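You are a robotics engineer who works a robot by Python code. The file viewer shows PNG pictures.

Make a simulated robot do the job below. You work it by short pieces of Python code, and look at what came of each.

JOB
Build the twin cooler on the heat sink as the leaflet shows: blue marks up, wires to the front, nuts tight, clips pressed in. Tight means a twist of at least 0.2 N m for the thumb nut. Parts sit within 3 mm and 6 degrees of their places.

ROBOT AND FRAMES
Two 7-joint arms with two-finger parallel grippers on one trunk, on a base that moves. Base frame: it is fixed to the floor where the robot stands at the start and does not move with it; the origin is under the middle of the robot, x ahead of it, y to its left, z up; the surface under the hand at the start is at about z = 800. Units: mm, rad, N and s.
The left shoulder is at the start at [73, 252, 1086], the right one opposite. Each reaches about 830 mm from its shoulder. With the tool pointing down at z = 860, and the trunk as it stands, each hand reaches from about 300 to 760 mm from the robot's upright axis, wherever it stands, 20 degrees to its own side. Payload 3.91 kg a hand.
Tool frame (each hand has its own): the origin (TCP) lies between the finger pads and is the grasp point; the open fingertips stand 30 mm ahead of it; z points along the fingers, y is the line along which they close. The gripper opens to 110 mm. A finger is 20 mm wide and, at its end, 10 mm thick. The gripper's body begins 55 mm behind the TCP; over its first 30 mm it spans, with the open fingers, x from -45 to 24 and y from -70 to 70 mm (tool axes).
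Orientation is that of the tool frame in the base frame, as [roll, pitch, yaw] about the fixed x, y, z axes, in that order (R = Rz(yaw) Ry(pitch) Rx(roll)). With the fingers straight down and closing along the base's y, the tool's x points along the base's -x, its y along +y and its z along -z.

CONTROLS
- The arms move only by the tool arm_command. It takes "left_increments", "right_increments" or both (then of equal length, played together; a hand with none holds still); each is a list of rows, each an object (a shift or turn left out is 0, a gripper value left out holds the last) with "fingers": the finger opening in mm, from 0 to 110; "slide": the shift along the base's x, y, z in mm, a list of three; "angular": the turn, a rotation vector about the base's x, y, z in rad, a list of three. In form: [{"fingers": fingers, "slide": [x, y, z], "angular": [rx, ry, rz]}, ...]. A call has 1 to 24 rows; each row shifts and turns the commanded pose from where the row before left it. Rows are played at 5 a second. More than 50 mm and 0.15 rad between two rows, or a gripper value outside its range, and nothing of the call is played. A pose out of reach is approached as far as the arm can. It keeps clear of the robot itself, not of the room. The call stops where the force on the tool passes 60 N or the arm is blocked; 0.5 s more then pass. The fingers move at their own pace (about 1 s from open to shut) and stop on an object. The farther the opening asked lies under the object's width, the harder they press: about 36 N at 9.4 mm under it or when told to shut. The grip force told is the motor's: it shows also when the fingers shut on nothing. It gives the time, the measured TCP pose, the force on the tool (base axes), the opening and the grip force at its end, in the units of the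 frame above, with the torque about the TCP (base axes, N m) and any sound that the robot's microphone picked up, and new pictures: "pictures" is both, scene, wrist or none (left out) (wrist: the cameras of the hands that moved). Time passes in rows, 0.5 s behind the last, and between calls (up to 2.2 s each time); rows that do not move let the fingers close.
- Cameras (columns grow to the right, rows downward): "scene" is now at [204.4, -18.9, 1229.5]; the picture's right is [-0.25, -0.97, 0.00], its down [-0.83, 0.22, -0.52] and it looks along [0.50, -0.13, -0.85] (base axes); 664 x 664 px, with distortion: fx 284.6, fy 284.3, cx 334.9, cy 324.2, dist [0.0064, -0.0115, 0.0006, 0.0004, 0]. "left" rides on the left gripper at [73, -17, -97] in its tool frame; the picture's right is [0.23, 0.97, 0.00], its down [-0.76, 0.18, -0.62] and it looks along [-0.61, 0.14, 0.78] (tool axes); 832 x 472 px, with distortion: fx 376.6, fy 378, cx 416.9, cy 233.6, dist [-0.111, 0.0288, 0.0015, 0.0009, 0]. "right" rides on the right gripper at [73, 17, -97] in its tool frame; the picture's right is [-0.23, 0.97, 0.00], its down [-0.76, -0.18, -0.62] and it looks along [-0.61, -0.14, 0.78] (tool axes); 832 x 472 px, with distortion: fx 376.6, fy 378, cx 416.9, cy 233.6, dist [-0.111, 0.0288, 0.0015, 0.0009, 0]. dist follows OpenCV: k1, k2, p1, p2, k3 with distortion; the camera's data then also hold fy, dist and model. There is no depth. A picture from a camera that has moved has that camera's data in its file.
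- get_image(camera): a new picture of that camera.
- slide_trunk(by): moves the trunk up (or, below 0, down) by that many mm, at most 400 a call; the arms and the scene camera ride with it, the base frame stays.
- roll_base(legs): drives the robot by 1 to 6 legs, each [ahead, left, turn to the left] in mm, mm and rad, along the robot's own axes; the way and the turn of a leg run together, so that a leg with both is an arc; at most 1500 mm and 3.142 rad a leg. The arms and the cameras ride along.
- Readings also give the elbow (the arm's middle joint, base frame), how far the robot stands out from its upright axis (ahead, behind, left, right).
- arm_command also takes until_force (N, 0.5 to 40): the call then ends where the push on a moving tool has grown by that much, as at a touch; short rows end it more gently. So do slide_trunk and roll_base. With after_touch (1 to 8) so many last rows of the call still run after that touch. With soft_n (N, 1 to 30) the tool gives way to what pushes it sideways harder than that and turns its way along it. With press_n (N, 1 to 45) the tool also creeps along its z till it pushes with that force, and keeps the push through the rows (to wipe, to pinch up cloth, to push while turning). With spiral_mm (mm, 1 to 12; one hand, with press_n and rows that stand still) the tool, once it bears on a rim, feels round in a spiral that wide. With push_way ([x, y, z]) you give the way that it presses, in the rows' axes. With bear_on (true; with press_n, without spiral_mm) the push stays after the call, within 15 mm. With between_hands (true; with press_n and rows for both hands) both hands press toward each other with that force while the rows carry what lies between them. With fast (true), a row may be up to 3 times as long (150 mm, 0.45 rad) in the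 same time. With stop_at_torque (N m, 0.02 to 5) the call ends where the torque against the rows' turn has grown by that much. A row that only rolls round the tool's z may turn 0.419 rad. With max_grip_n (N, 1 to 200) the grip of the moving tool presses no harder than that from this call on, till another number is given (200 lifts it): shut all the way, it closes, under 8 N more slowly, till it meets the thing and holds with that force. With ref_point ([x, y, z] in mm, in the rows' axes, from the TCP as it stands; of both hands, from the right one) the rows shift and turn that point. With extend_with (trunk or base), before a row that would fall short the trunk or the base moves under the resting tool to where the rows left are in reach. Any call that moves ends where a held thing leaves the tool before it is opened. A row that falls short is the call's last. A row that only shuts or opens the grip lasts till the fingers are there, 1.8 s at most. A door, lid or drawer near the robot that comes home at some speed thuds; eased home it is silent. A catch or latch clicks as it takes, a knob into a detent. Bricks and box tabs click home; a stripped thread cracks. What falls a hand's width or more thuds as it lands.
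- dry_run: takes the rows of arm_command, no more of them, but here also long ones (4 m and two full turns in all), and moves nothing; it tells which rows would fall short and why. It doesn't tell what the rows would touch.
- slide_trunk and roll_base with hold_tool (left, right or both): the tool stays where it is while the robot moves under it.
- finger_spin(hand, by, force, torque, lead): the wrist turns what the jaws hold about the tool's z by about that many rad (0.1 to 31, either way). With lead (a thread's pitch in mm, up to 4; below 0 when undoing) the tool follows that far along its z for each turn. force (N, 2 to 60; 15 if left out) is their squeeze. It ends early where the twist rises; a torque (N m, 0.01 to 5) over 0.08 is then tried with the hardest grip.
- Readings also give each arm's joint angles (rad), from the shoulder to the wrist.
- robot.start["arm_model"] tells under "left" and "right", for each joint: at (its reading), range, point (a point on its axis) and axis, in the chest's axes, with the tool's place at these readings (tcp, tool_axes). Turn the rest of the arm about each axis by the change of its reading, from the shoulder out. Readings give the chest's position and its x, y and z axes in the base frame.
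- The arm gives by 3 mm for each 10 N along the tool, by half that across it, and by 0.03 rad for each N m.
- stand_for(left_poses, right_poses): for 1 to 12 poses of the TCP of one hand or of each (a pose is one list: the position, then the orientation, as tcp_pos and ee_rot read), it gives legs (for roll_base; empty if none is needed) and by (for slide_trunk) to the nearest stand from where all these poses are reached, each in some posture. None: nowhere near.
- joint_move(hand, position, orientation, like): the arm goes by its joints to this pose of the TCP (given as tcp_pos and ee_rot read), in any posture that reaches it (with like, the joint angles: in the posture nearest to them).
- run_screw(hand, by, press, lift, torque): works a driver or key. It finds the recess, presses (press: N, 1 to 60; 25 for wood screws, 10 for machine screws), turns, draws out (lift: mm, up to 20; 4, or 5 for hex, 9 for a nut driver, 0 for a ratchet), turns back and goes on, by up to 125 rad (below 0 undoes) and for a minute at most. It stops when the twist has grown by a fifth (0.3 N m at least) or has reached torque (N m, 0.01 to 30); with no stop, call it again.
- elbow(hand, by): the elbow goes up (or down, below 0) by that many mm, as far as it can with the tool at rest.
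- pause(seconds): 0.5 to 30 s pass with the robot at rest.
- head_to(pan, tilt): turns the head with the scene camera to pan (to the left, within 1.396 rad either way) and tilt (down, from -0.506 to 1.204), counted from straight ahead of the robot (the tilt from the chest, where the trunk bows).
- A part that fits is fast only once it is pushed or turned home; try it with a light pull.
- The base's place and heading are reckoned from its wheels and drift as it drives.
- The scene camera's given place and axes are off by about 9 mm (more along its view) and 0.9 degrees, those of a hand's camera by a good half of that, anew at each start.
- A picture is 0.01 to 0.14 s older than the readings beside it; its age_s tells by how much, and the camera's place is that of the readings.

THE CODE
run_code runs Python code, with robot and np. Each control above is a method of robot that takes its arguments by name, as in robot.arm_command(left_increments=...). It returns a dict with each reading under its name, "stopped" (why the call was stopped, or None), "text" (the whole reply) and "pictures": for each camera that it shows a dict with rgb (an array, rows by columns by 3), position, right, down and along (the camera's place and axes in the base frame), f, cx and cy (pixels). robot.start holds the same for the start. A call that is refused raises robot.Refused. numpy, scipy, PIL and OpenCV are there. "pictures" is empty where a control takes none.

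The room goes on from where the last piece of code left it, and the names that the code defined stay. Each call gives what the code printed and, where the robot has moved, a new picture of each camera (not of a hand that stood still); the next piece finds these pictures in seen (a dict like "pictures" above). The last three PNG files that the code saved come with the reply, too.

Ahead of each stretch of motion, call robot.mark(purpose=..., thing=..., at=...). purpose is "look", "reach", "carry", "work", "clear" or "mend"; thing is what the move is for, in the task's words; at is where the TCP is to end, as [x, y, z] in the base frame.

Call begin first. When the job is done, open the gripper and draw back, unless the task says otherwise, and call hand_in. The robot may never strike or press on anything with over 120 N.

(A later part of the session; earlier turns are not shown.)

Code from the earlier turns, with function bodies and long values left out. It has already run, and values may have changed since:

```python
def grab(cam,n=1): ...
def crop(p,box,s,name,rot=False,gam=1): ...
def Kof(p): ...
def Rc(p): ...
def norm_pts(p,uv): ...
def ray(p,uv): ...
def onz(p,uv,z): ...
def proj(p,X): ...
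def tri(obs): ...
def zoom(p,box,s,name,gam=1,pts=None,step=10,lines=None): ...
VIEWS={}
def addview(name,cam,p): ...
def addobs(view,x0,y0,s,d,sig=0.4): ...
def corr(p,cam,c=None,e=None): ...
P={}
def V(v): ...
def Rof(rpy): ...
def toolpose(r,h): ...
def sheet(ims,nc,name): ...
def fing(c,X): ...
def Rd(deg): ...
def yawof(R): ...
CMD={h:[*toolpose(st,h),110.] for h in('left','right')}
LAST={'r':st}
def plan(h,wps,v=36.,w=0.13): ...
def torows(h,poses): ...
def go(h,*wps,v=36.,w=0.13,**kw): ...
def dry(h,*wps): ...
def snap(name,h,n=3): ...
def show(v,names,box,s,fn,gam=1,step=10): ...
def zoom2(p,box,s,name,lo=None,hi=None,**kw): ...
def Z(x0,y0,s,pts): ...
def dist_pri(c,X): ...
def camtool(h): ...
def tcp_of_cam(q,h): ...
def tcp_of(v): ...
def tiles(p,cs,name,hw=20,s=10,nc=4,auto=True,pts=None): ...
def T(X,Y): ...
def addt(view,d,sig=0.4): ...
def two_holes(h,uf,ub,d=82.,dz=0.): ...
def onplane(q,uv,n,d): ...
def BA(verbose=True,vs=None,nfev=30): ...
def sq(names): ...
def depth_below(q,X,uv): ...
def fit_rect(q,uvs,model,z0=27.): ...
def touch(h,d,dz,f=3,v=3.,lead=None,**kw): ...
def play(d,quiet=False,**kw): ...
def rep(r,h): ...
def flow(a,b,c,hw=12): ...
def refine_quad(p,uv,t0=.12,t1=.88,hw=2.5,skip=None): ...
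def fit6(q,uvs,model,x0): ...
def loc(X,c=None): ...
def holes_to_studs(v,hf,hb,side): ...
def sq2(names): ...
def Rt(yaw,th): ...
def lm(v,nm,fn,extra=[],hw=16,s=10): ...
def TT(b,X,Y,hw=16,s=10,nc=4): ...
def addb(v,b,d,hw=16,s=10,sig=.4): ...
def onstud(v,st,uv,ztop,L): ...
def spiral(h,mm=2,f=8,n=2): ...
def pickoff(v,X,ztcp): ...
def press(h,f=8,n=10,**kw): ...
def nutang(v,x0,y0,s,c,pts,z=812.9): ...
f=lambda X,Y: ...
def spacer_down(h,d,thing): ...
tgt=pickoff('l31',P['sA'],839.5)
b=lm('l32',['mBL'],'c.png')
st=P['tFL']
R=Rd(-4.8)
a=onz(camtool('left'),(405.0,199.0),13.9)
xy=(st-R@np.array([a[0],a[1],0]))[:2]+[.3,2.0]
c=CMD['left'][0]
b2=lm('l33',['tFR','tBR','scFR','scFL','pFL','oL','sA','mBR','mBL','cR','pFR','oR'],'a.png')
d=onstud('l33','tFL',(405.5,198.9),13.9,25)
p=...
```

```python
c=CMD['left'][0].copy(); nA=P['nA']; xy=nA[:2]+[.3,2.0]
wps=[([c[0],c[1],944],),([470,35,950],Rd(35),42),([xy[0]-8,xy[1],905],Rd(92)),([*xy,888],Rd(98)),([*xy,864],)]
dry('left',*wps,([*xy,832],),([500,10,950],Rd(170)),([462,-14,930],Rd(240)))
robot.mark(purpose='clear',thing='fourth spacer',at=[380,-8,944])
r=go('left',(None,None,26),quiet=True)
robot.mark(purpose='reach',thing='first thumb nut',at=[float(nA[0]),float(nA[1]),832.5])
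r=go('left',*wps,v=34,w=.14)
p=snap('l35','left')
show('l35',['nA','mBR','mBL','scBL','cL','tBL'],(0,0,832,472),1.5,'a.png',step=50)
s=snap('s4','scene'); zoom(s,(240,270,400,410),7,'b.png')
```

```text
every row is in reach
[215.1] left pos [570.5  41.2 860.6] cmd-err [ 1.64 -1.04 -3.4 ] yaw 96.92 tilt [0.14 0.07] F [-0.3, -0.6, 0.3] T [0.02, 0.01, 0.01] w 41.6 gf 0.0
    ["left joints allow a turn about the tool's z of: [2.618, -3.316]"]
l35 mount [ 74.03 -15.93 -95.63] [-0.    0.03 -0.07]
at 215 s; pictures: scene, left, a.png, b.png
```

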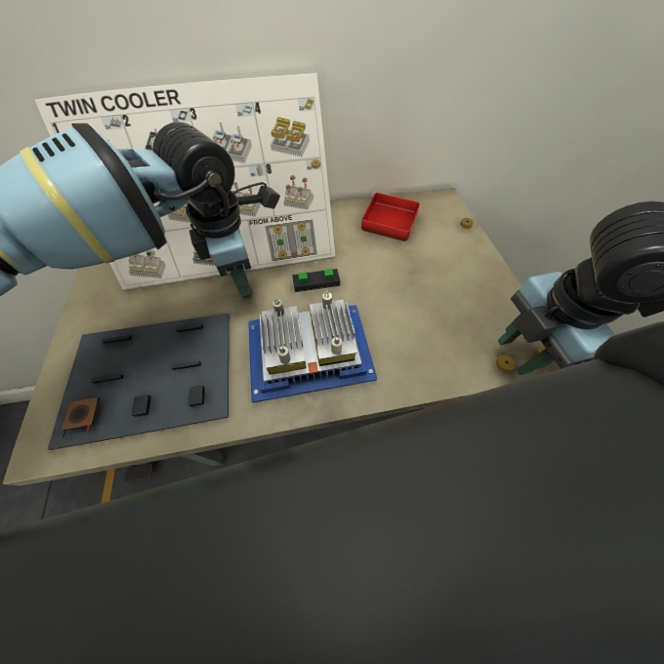

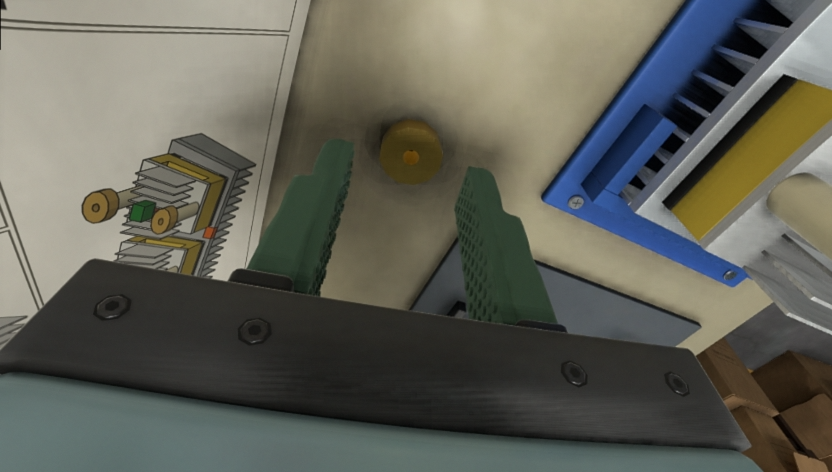

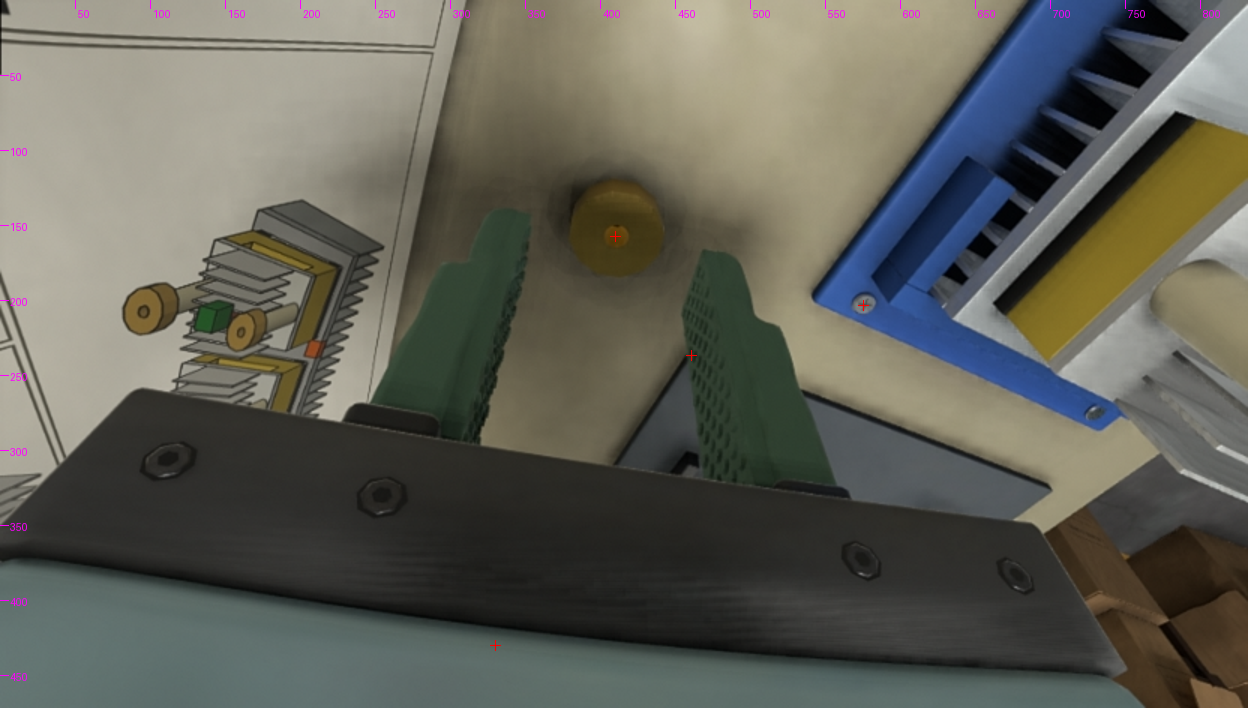

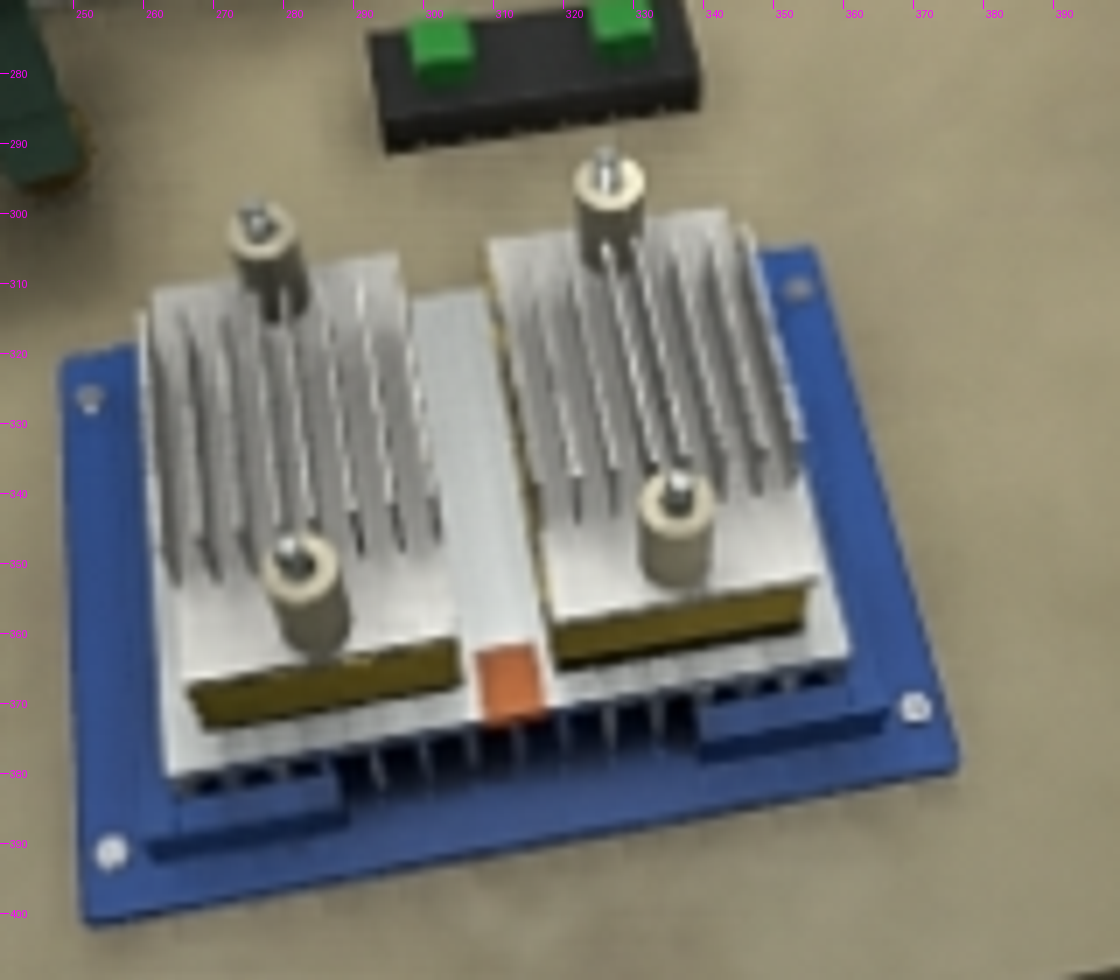

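```python
b=lm('l35',['nA','scBL','pBL','scFL'],'a.png')
zoom(VIEWS['l35'][1],(370,110,450,195),11,'b.png',gam=.6)
```

```text
at 215 s; pictures: a.png, b.png
```

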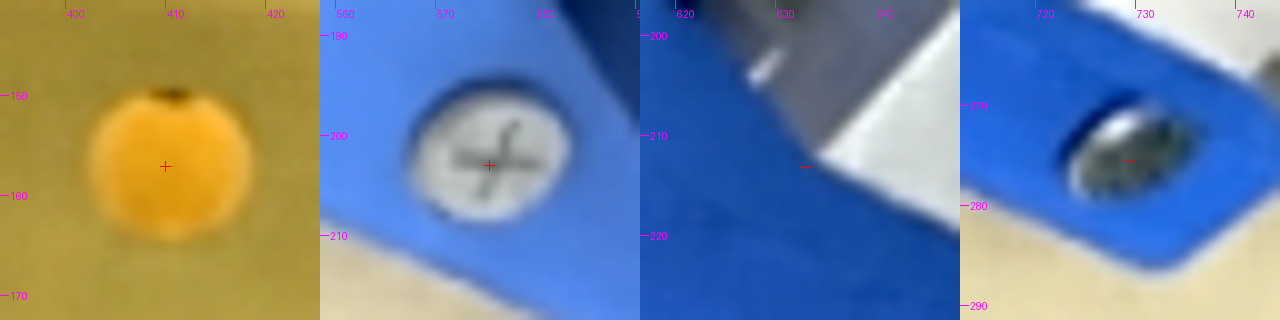

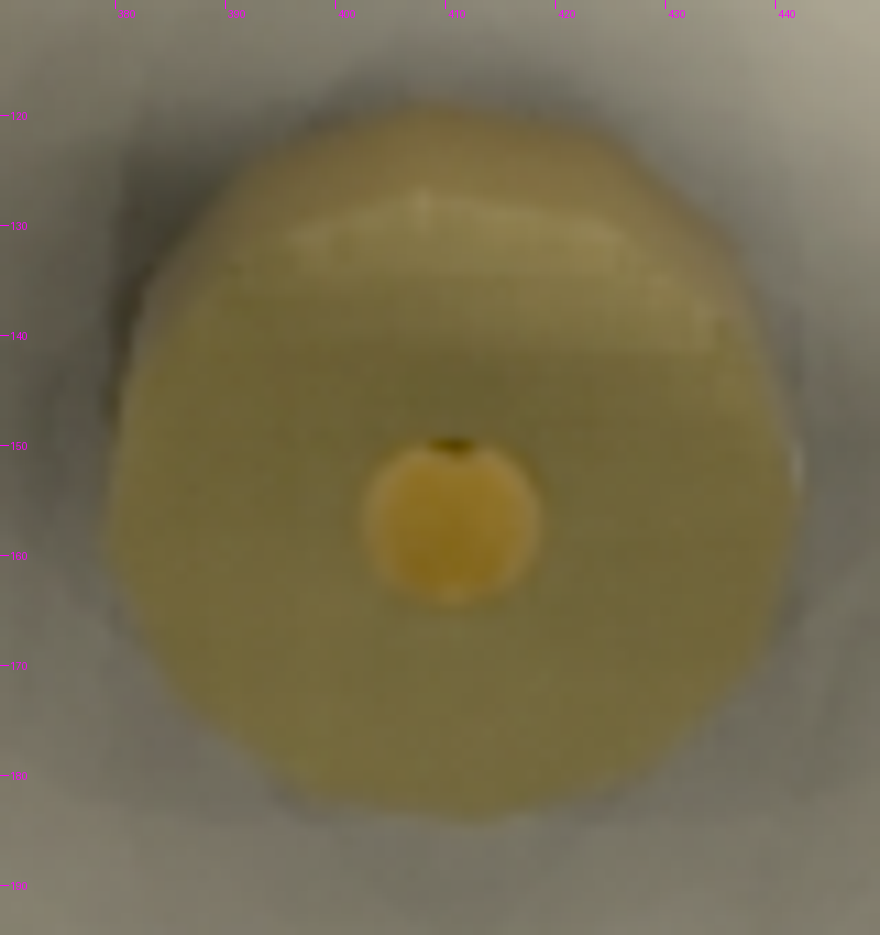

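```python
addb('l35',b,{'nA':(171,163),'scBL':(493,159),'pBL':(817,155),'scFL':(1133,157)}); BA(['nA'])
tgt=pickoff('l35',P['nA'],832.5)
r=go('left',(tgt,Rd(98.8),38),v=16)
p=snap('l36','left')
b=lm('l36',['nA','scBL','pBL','scFL'],'a.png')
```

```text
cost 244.2 rms 0.31 big: [('l0', 'sC', array([-0.6, -1.3])), ('l1', 'cR', array([-1.3, -0.4])), ('l12', 'tFL', array([0.8, 1.4])), ('l12', 'pFL', array([1.2, 0.4])), ('l13', 'tFL', array([0. , 1.3])), ('r4', 'sC', array([1.4, 0.4])), ('r8', 'B1b', array([1.3, 0.1])), ('r8', 'B1c', array([-1.3,  0.9])), ('r10', 'sB', array([0.3, 1.9])), ('r10', 'mBR', array([-1.4,  0.1])), ('r16', 'nB', array([-1.3,  0.9]))] GP [ 0.84  9.8  29.41] [0.14 0.08 0.51] fing rms 0.55
left mount [ 71.04 -11.74 -97.61] [ 0.32 -0.33  0.24] sd [0.14 0.3  0.33]
right mount [ 81.54  21.37 -99.39] [-0.49  0.4  -0.13] sd [0.15 0.33 0.37]
nA [568.54  40.25 812.98] [0.3  0.22 0.45]
tcp [569.55  40.82 858.92] yaw 96.97 cmd [568.86  42.24 864.  ] -> [567.85  41.67 837.58]
[216.1] left pos [568.4  40.4 834.1] cmd-err [ 0.55 -1.27 -3.48] yaw 97.38 tilt [0.2  0.03] F [-0.1, 0.4, 0.3] T [0.0, 0.0, 0.01] w 37.9 gf 0.0
    ["left joints allow a turn about the tool's z of: [2.618, -3.316]"]
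l36 mount [ 73.72 -16.01 -96.34] [-0.06 -0.09 -0.09]
at 216 s; pictures: scene, left, a.png
```

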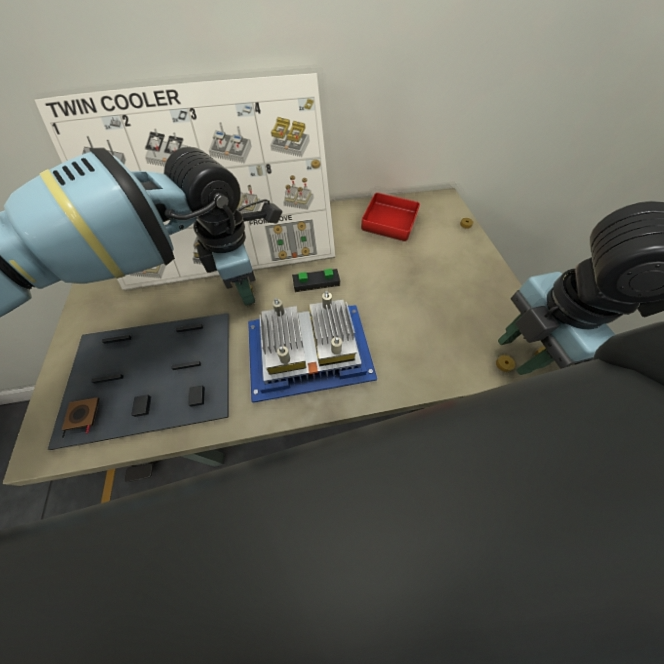

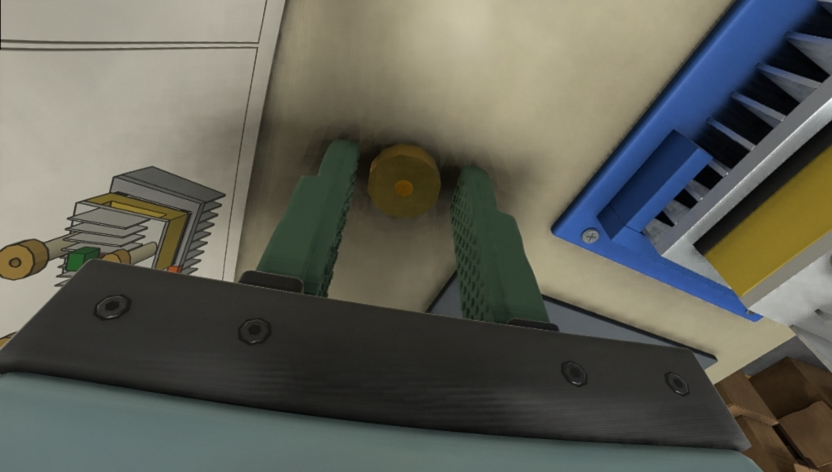

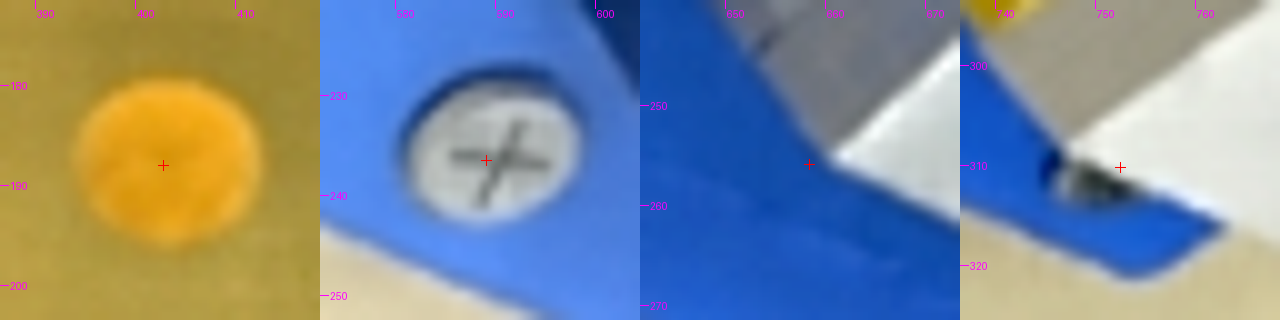

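```python
addb('l36',b,{'nA':(169,161),'scBL':(497,156),'pBL':(829,157)}); BA(['nA'])
t,R=tcp_of('l36'); a=R.T@(P['nA']-t); print(t,'nut top in tool',a)
if abs(a[0])<.8:
    r=go('left',(None,None,14))
    p=snap('l37','left')
    zoom(p,(330,110,490,270),6,'b.png',step=10,gam=.7,pts=proj(camtool('left'),np.array([[0,0,a[2]]])))
```

```text
cost 244.9 rms 0.31 big: [('l0', 'sC', array([-0.6, -1.3])), ('l1', 'cR', array([-1.3, -0.4])), ('l12', 'tFL', array([0.8, 1.4])), ('l12', 'pFL', array([1.3, 0.4])), ('l13', 'tFL', array([0. , 1.3])), ('r4', 'sC', array([1.4, 0.4])), ('r8', 'B1b', array([1.3, 0.1])), ('r8', 'B1c', array([-1.3,  0.9])), ('r10', 'sB', array([0.3, 1.9])), ('r10', 'mBR', array([-1.4,  0.1])), ('r16', 'nB', array([-1.3,  0.9]))] GP [ 0.82  9.8  29.38] [0.13 0.08 0.5 ] fing rms 0.56
left mount [ 71.01 -11.73 -97.6 ] [ 0.32 -0.33  0.24] sd [0.14 0.3  0.33]
right mount [ 81.53  21.36 -99.39] [-0.49  0.4  -0.13] sd [0.15 0.33 0.37]
nA [568.55  40.25 813.  ] [0.28 0.21 0.44]
[567.32  40.62 832.97] nut top in tool [ 0.56 -1.12 19.97]
[216.7] left pos [568.7  40.5 834.2] cmd-err [ 0.85 -1.17 -3.38] yaw 98.07 tilt [ 0.33 -0.01] F [0.4, -0.4, 0.8] T [0.01, 0.03, 0.0] w 25.8 gf 36.0
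    ["left joints allow a turn about the tool's z of: [2.618, -3.316]"]
l37 mount [ 72.77 -15.9  -96.84] [-0.13 -0.15  0.08]
at 217 s; pictures: scene, left, b.png
```

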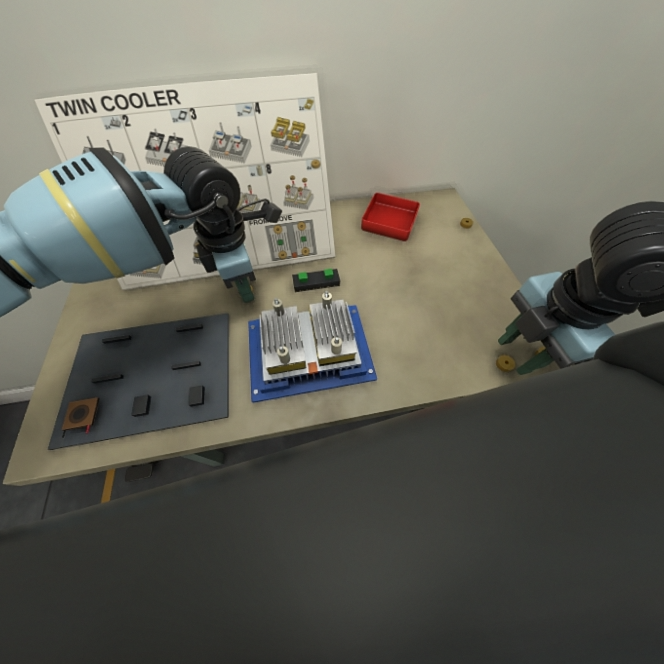

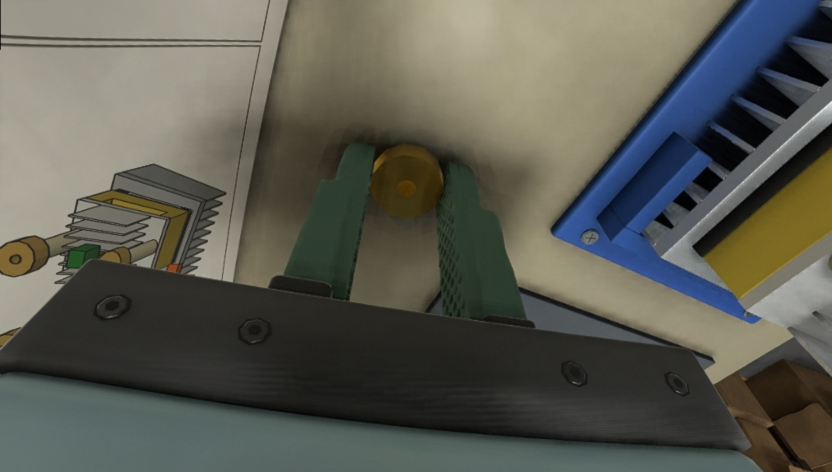

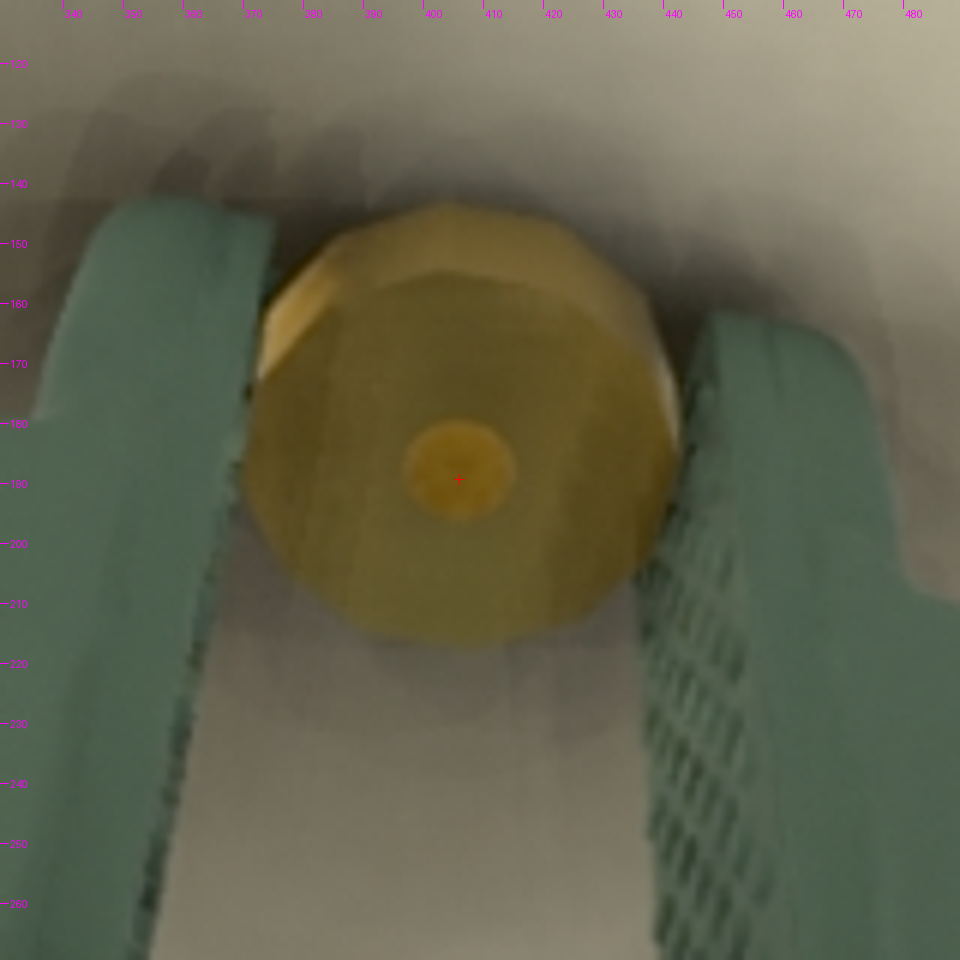

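```python
a=onz(camtool('left'),(406.2,187.8),20.0); print(a)
st=P['tBL']; R=Rd(250); xy=(st-R@np.array([a[0],a[1],0]))[:2]+[0,1.7]
robot.mark(purpose='carry',thing='first thumb nut',at=[float(st[0]),float(st[1]),931])
c=CMD['left'][0]
wps=[([c[0]-2,c[1],868],Rd(105)),([520,15,950],Rd(175)),([xy[0]+6,xy[1]+3,968],Rd(240)),([*xy,962],R),([*xy,944],)]
dry('left',*wps)
r=go('left',*wps,v=30,w=.14)
p=snap('l38','left')
show('l38',['tFL','tFR','tBR','tBL','scBL','scBR','scFL','scFR','cL','cR','pBR','pBL','nC','nD','mBR'],(0,0,832,472),1.5,'a.png',step=50)
```

```text
[ 0.63 -0.11 20.  ]
every row is in reach
[221.4] left pos [462.7 -14.7 941.5] cmd-err [ 0.93 -1.46 -2.5 ] yaw -111.07 tilt [-0.02  0.19] F [0.0, 0.1, -0.5] T [0.0, 0.02, 0.02] w 25.8 gf 36.1
    ["left joints allow a turn about the tool's z of: [5.585, -0.349]"]
l38 mount [ 72.68 -17.55 -97.05] [-0.09 -0.03 -0.14]
at 221 s; pictures: scene, left, a.png
```

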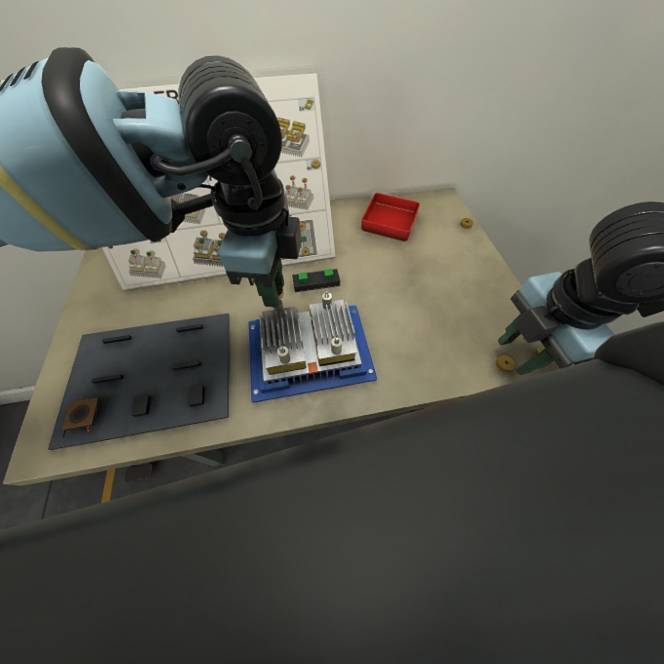

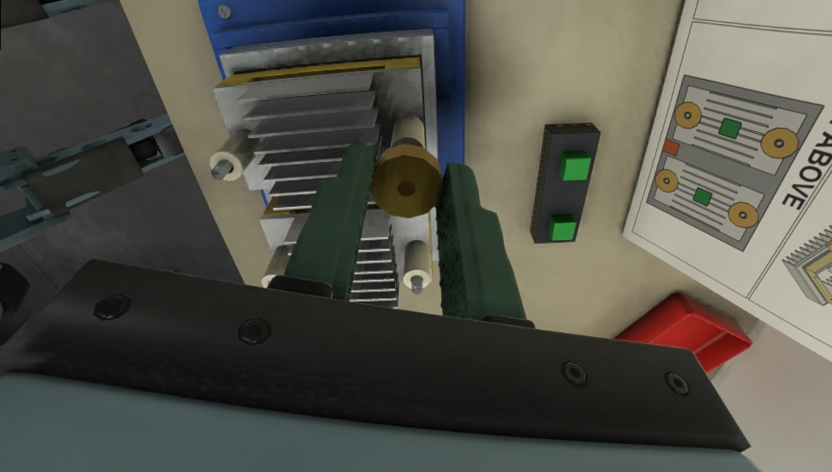

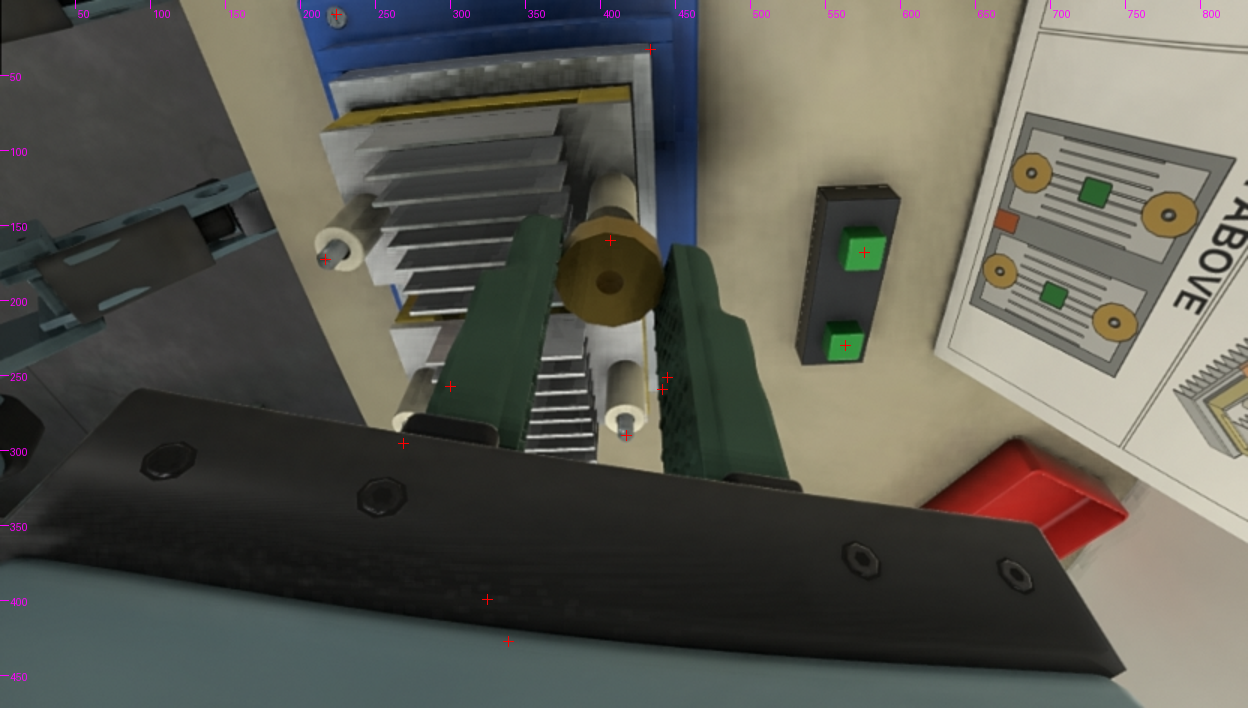

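```python
b=lm('l38',['tFL','tBR','scFL','pBL','pFL','cL','cR'],'a.png',extra=[(406,188)])
```

```text
at 221 s; pictures: a.png
```

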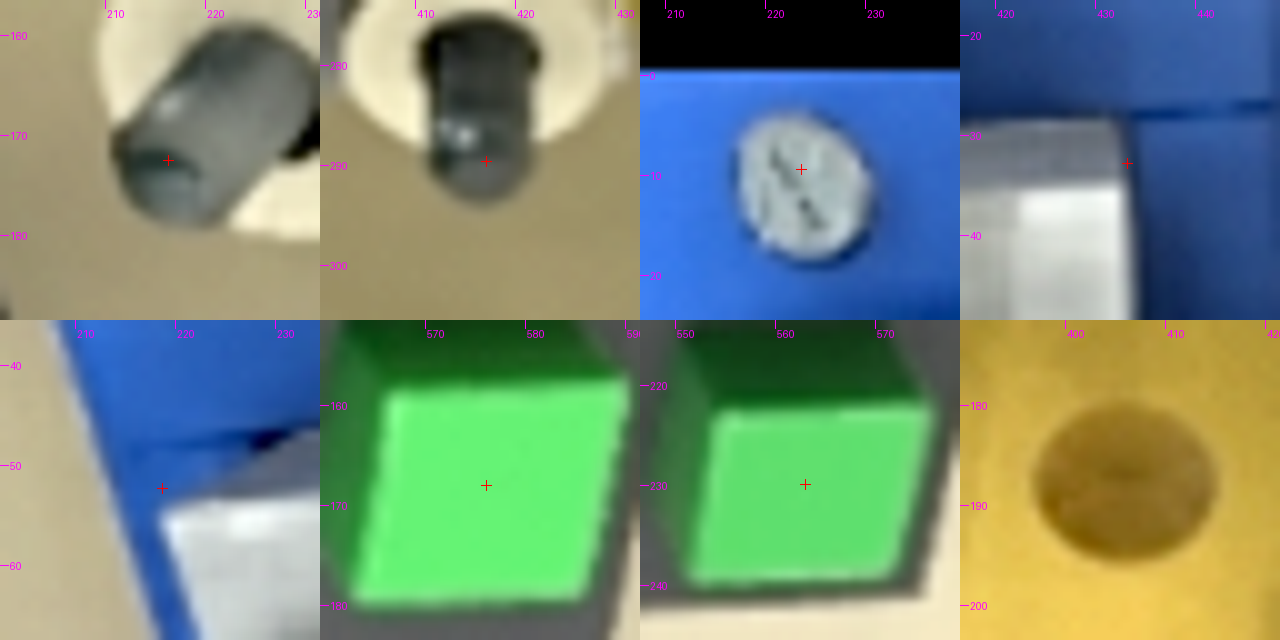

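```python
addb('l38',b,{'scFL':(803,188),'pBL':(1126,187),'pFL':(161,512),'cL':(487,497),'cR':(806,498)})
addb('l38',b,{'tFL':(168,187),'tBR':(482,178)},sig=.7)
BA(['tBL','cL','cR'])
uvn=TT(b,1126,482); print(uvn)
d=onstud('l38','tBL',uvn,20.0,12.4)
```

```text
cost 246.8 rms 0.31 big: [('l0', 'sC', array([-0.6, -1.3])), ('l1', 'cR', array([-1.2, -0.4])), ('l12', 'tFL', array([0.8, 1.4])), ('l12', 'pFL', array([1.3, 0.3])), ('l13', 'tFL', array([0. , 1.3])), ('r4', 'sC', array([1.4, 0.4])), ('r8', 'B1b', array([1.3, 0.1])), ('r8', 'B1c', array([-1.3,  0.9])), ('r10', 'sB', array([0.3, 1.9])), ('r10', 'mBR', array([-1.4,  0.1])), ('r16', 'nB', array([-1.3,  0.9]))] GP [ 0.85  9.8  29.46] [0.13 0.07 0.49] fing rms 0.56
left mount [ 71.07 -11.74 -97.58] [ 0.32 -0.34  0.24] sd [0.13 0.3  0.32]
right mount [ 81.57  21.36 -99.37] [-0.5   0.4  -0.13] sd [0.15 0.32 0.37]
tBL [461.83 -14.32 899.86] [0.22 0.16 0.41]
cL [561.08 -70.52 827.43] [0.32 0.23 0.48]
cR [ 556.94 -120.28  827.41] [0.32 0.24 0.48]
[406.1 187.7]
tcp [462.38 -14.6  940.89] yaw -110.96 tilt [0.05 0.15] cmd [461.77 -13.24 944.  ] top in tool [ 0.72 -0.17 20.  ] d [-0.68 -0.54 -8.64]
at 221 s; pictures: none, as the robot has not moved
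```

```python
r=touch('left',d[:2],16,f=3,v=4,lead=4)
p=snap('l39','left')
b=lm('l39',['tFL','tBR','scFL','pBL','pFL','cL','cR'],'a.png',extra=[(406,188)])
```

```text
[222.8] left pos [461.8 -15.5 932.7] cmd-err [ 0.71 -1.73  4.7 ] yaw -111.19 tilt [0.02 0.3 ] F [0.7, 1.2, 0.0] T [0.02, 0.0, 0.0] w 25.8 gf 35.9
    ["left joints allow a turn about the tool's z of: [5.585, -0.349]", "stopped in row 4 (left hand): the force on the tool changed by as much as was asked; the commanded pose now lies on the row's line, as far along as the tool got"]
l39 mount [ 72.83 -19.08 -96.81] [-0.06 -0.09 -0.03]
at 223 s; pictures: scene, left, a.png
```

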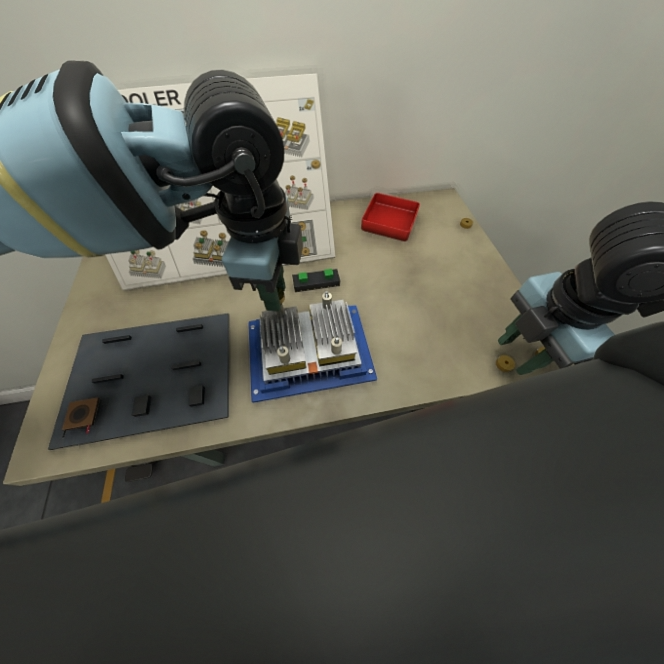

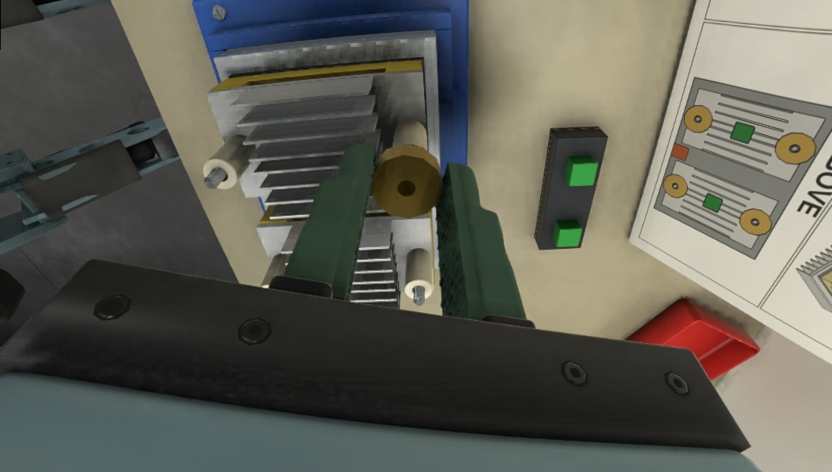

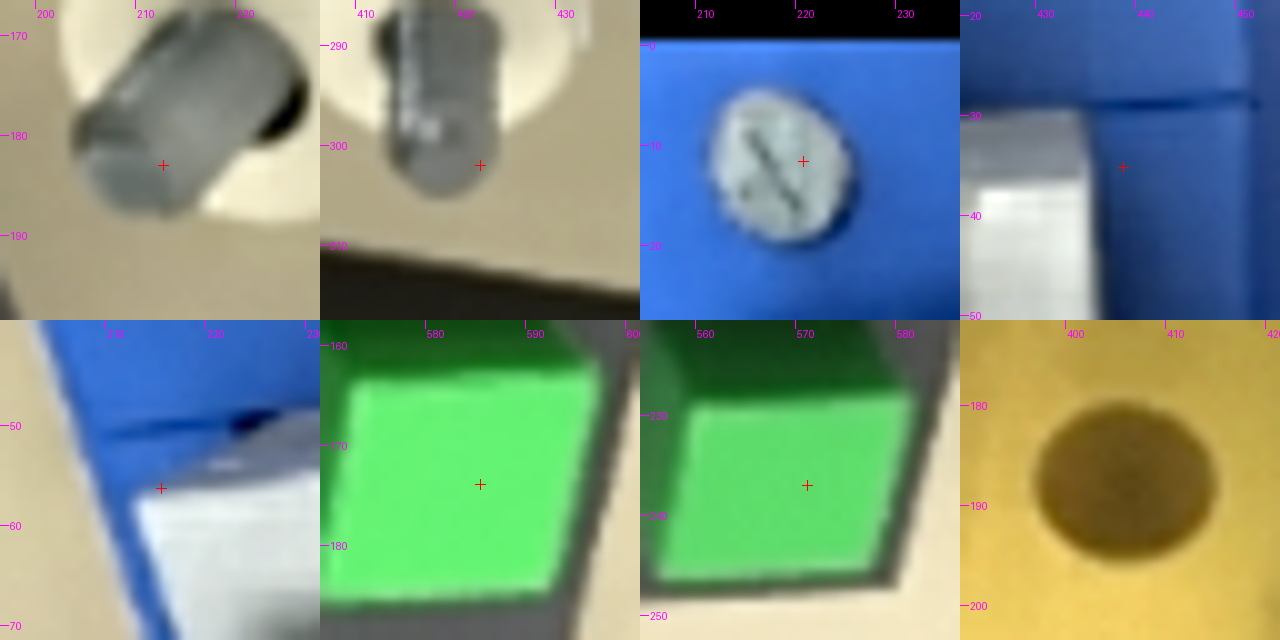

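```python
addb('l39',b,{'scFL':(778,168),'pBL':(1088,183),'pFL':(131,498),'cL':(455,492),'cR':(782,492)})
addb('l39',b,{'tFL':(129,178),'tBR':(442,167)},sig=.7)
BA(False)
d=onstud('l39','tBL',uvn,20.0,12.4)
```

```text
cost 250.0 rms 0.31 big: [('l0', 'sC', array([-0.6, -1.3])), ('l12', 'tFL', array([0.8, 1.4])), ('l12', 'pFL', array([1.3, 0.3])), ('l13', 'tFL', array([0. , 1.3])), ('r4', 'sC', array([1.4, 0.4])), ('r8', 'B1b', array([1.3, 0.1])), ('r8', 'B1c', array([-1.3,  0.9])), ('r10', 'sB', array([0.3, 1.9])), ('r10', 'mBR', array([-1.4,  0.1])), ('r16', 'nB', array([-1.3,  0.9]))] GP [ 0.89  9.81 29.59] [0.13 0.07 0.49] fing rms 0.56
left mount [ 71.16 -11.74 -97.58] [ 0.31 -0.34  0.24] sd [0.13 0.29 0.32]
right mount [ 81.65  21.37 -99.36] [-0.5   0.41 -0.13] sd [0.15 0.32 0.37]
tcp [461.24 -15.36 932.3 ] yaw -111.11 tilt [0.05 0.19] cmd [461.09 -13.77 932.7 ] top in tool [ 0.79 -0.16 20.  ] d [ 0.34  0.14 -0.05]
at 223 s; pictures: none, as the robot has not moved
```

```python
robot.mark(purpose='work',thing='first thumb nut',at=[461.8,-14.3,923])
def sync(h,r,g=None):
    LAST['r']=r; t,R=toolpose(r,h); CMD[h][0]=t; CMD[h][1]=R
    if g is not None: CMD[h][2]=g
def turn(h,ang,step,f=None,ref=None,**kw):
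    n=int(np.ceil(abs(ang)/step)); t0,R0=toolpose(LAST['r'],h)
    rows=[{'angular':[0,0,-ang/n]}]*n
    if f: kw['press_n']=f
    if ref is not None: kw['ref_point']=[float(x) for x in R0@np.array(ref)]
    r=robot.arm_command(**{h+'_increments':rows},**kw); LAST['r']=r; rep(r,h); sync(h,r); return r
r=turn('left',3.5,.148,f=5,ref=[.79,-.16,32.4],stop_at_torque=.15)
p=snap('l40','left'); print(tcp_of('l40')[0])
show('l40',['tFL','tFR','tBR','tBL','scBL','scBR','scFL','scFR','cL','cR','pBR','pBL','pFL','pFR','mBR','mBL'],(0,0,832,472),1.5,'a.png',step=50)
```

```text
[227.9] left pos [461.5 -14.7 926.8] cmd-err [ 0.41 -0.93 -5.9 ] yaw 48.22 tilt [ 0.09 -0.38] F [0.6, 1.6, 3.6] T [0.06, 0.08, 0.03] w 25.8 gf 36.1
    ["left joints allow a turn about the tool's z of: [2.094, -3.84]"]
l40 mount [ 72.28 -17.04 -97.32] [-0.01 -0.09 -0.05]
[462.38 -13.67 926.93]
at 228 s; pictures: scene, left, a.png
```

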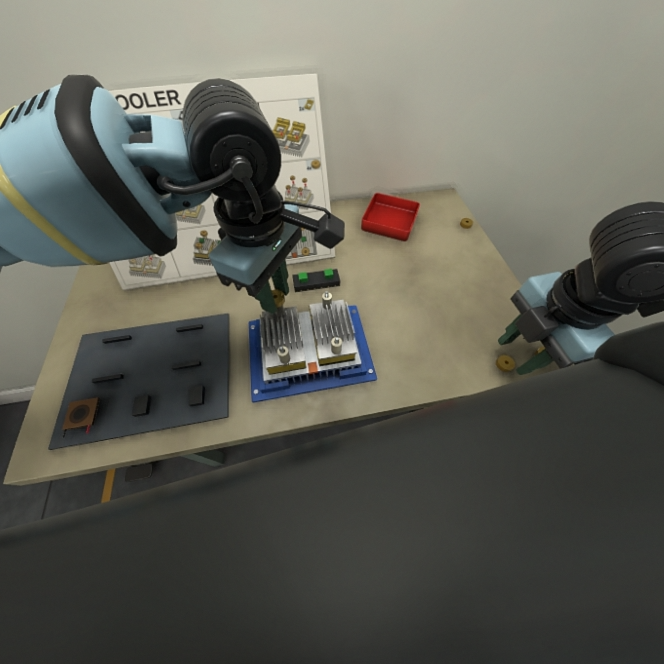

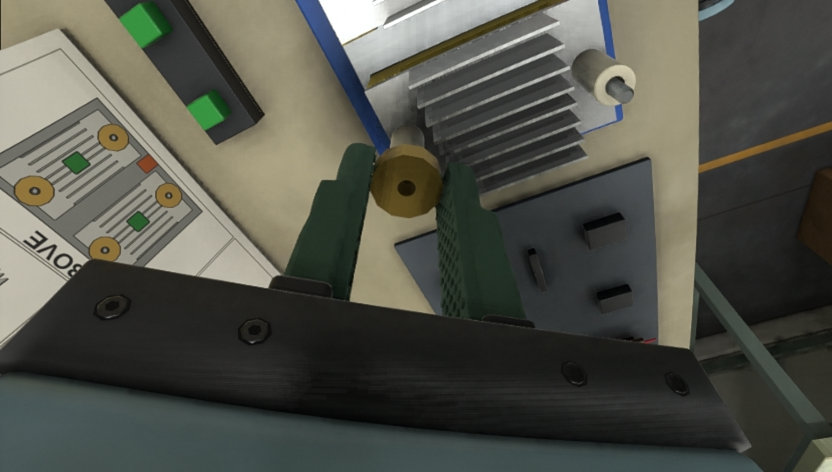

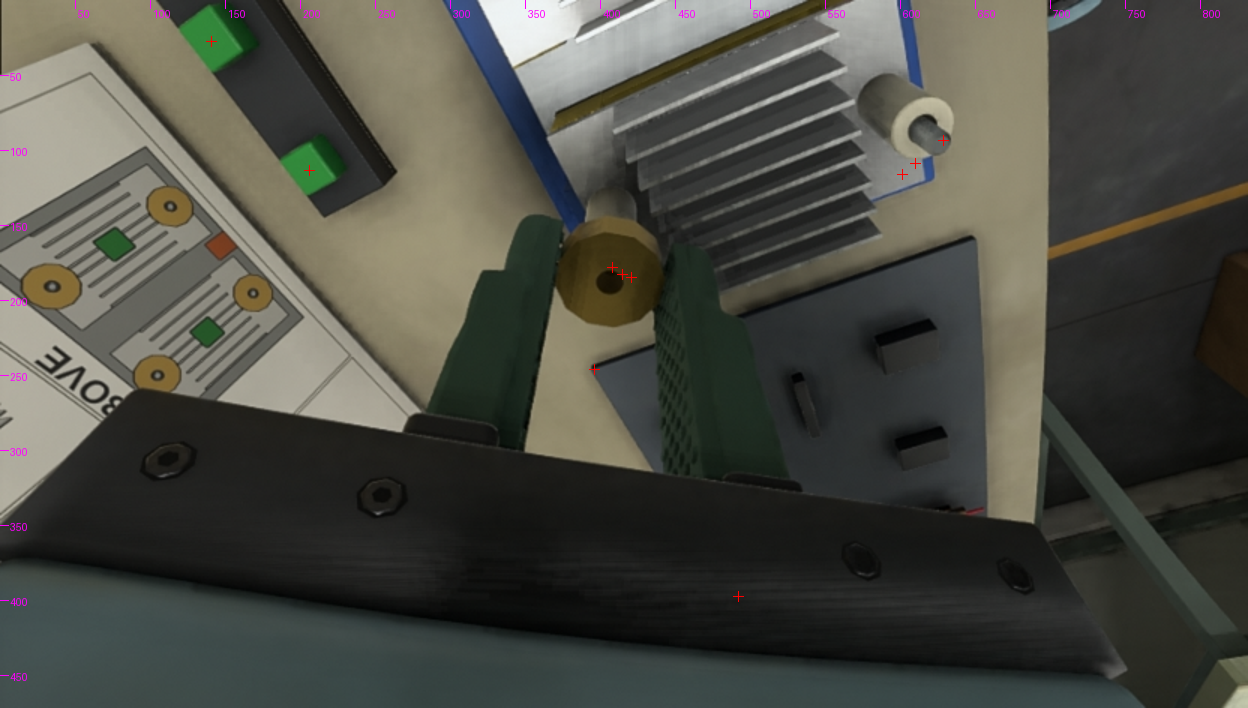

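```python
b40=lm('l40',['tFL','cL','cR','mBR'],'a.png',hw=20,s=8)
r=turn('left',1.92,.148,f=5,ref=[.79,-.16,32.4],stop_at_torque=.15)
p=snap('l41','left'); print(tcp_of('l41')[0])
b41=lm('l41',['tBR','cL','cR','scBR','pBR','nB','scBL','mBR'],'b.png',hw=20,s=8)
```

```text
[230.9] left pos [462.4 -14.1 926.5] cmd-err [ 0.9  0.6 -0.3] yaw -61.74 tilt [-0.39  0.05] F [-0.6, 3.6, 3.5] T [0.03, 0.03, 0.02] w 25.8 gf 36.4
    ["left joints allow a turn about the tool's z of: [0.175, -5.76]"]
l41 mount [ 72.74 -18.76 -97.01] [-0.12 -0.12 -0.05]
[461.54 -15.64 926.4 ]
at 231 s; pictures: scene, left, a.png, b.png
```

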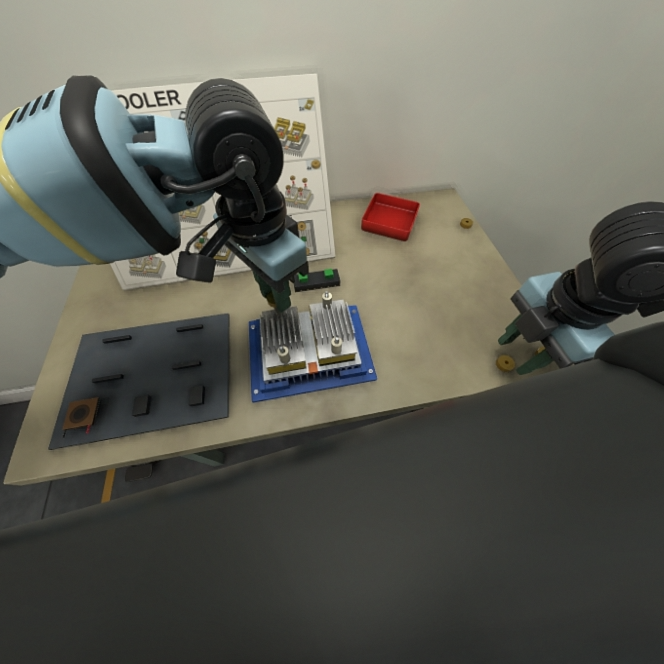

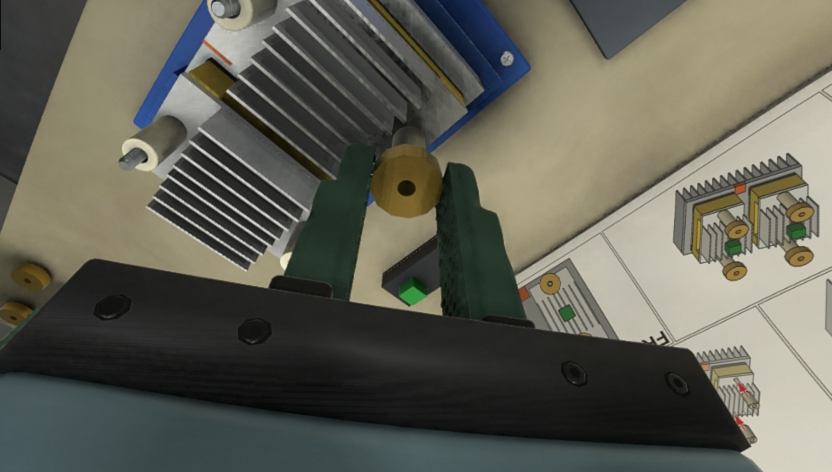

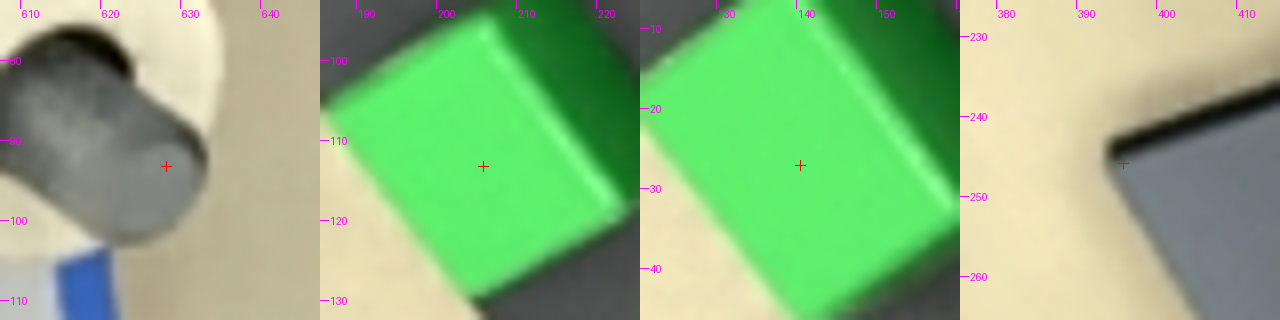

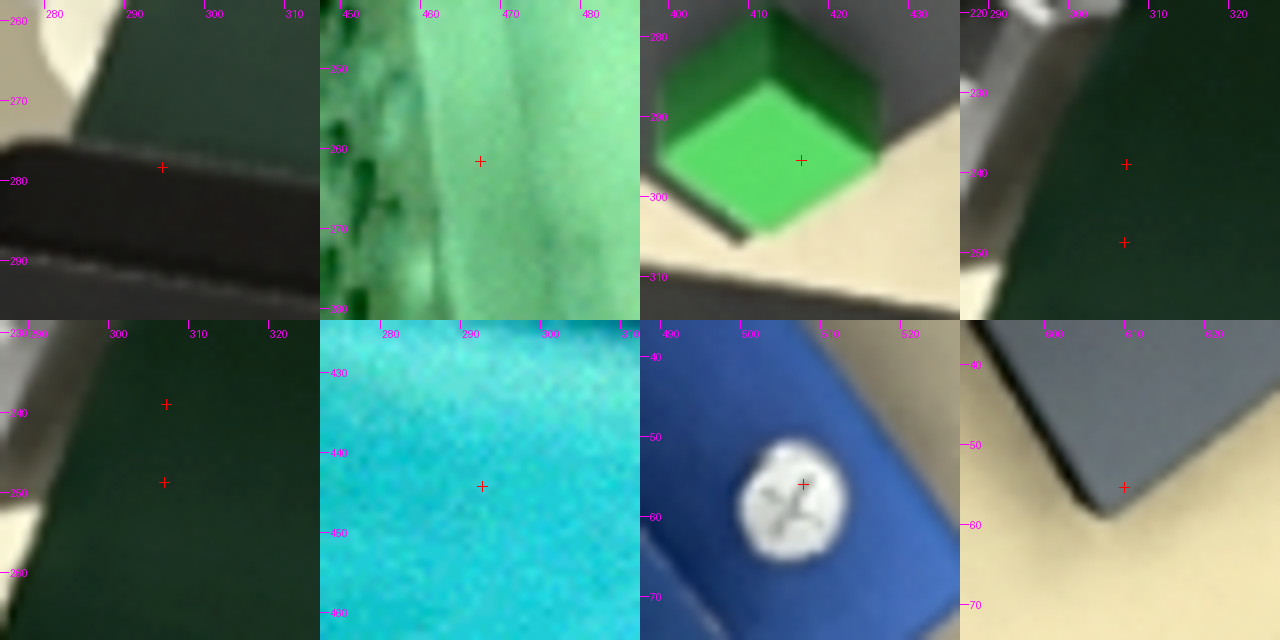

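```python
r=robot.finger_spin(hand='left',by=31,force=15,torque=0.3,lead=1.0)
rep(r,'left'); sync('left',r,float(r['left_gripper_width']))
print([k for k in r.keys()])
p=snap('l42','left'); print(tcp_of('l42')[0])
zoom(p,(330,110,490,270),6,'b.png',step=10,gam=.7,pts=proj(camtool('left'),np.array([[0,0,20.]])))
```

```text
[295.9] left pos [462.2 -14.1 924.9] cmd-err [-0.2  0.  -1.6] yaw -52.06 tilt [0.28 0.72] F [0.1, -1.0, -0.3] T [-0.03, -0.01, -0.02] w 41.0 gf 0.1
    ['fingers rolled: 18.675', 'strokes: 7']
['stopped', 'text', 'time', 'left_tcp_pos', 'left_ee_rot', 'left_force', 'left_mean force', 'left_ft_torque', 'left_gripper_width', 'left_finger_force', 'left_joint angles', 'left_elbow', 'right_tcp_pos', 'right_ee_rot', 'right_force', 'right_mean force', 'right_ft_torque', 'right_gripper_width', 'right_finger_force', 'right_joint angles', 'right_elbow', 'trunk travel left (down, up)', 'robot x, y, heading', 'stands out', 'chest position', 'chest axes', 'head pan, tilt', 'fingers rolled', 'strokes', 'pictures']
l42 mount [ 73.08 -18.38 -97.11] [-0.06 -0.04 -0.11]
[461.59 -15.16 924.77]
at 296 s; pictures: scene, left, b.png
```

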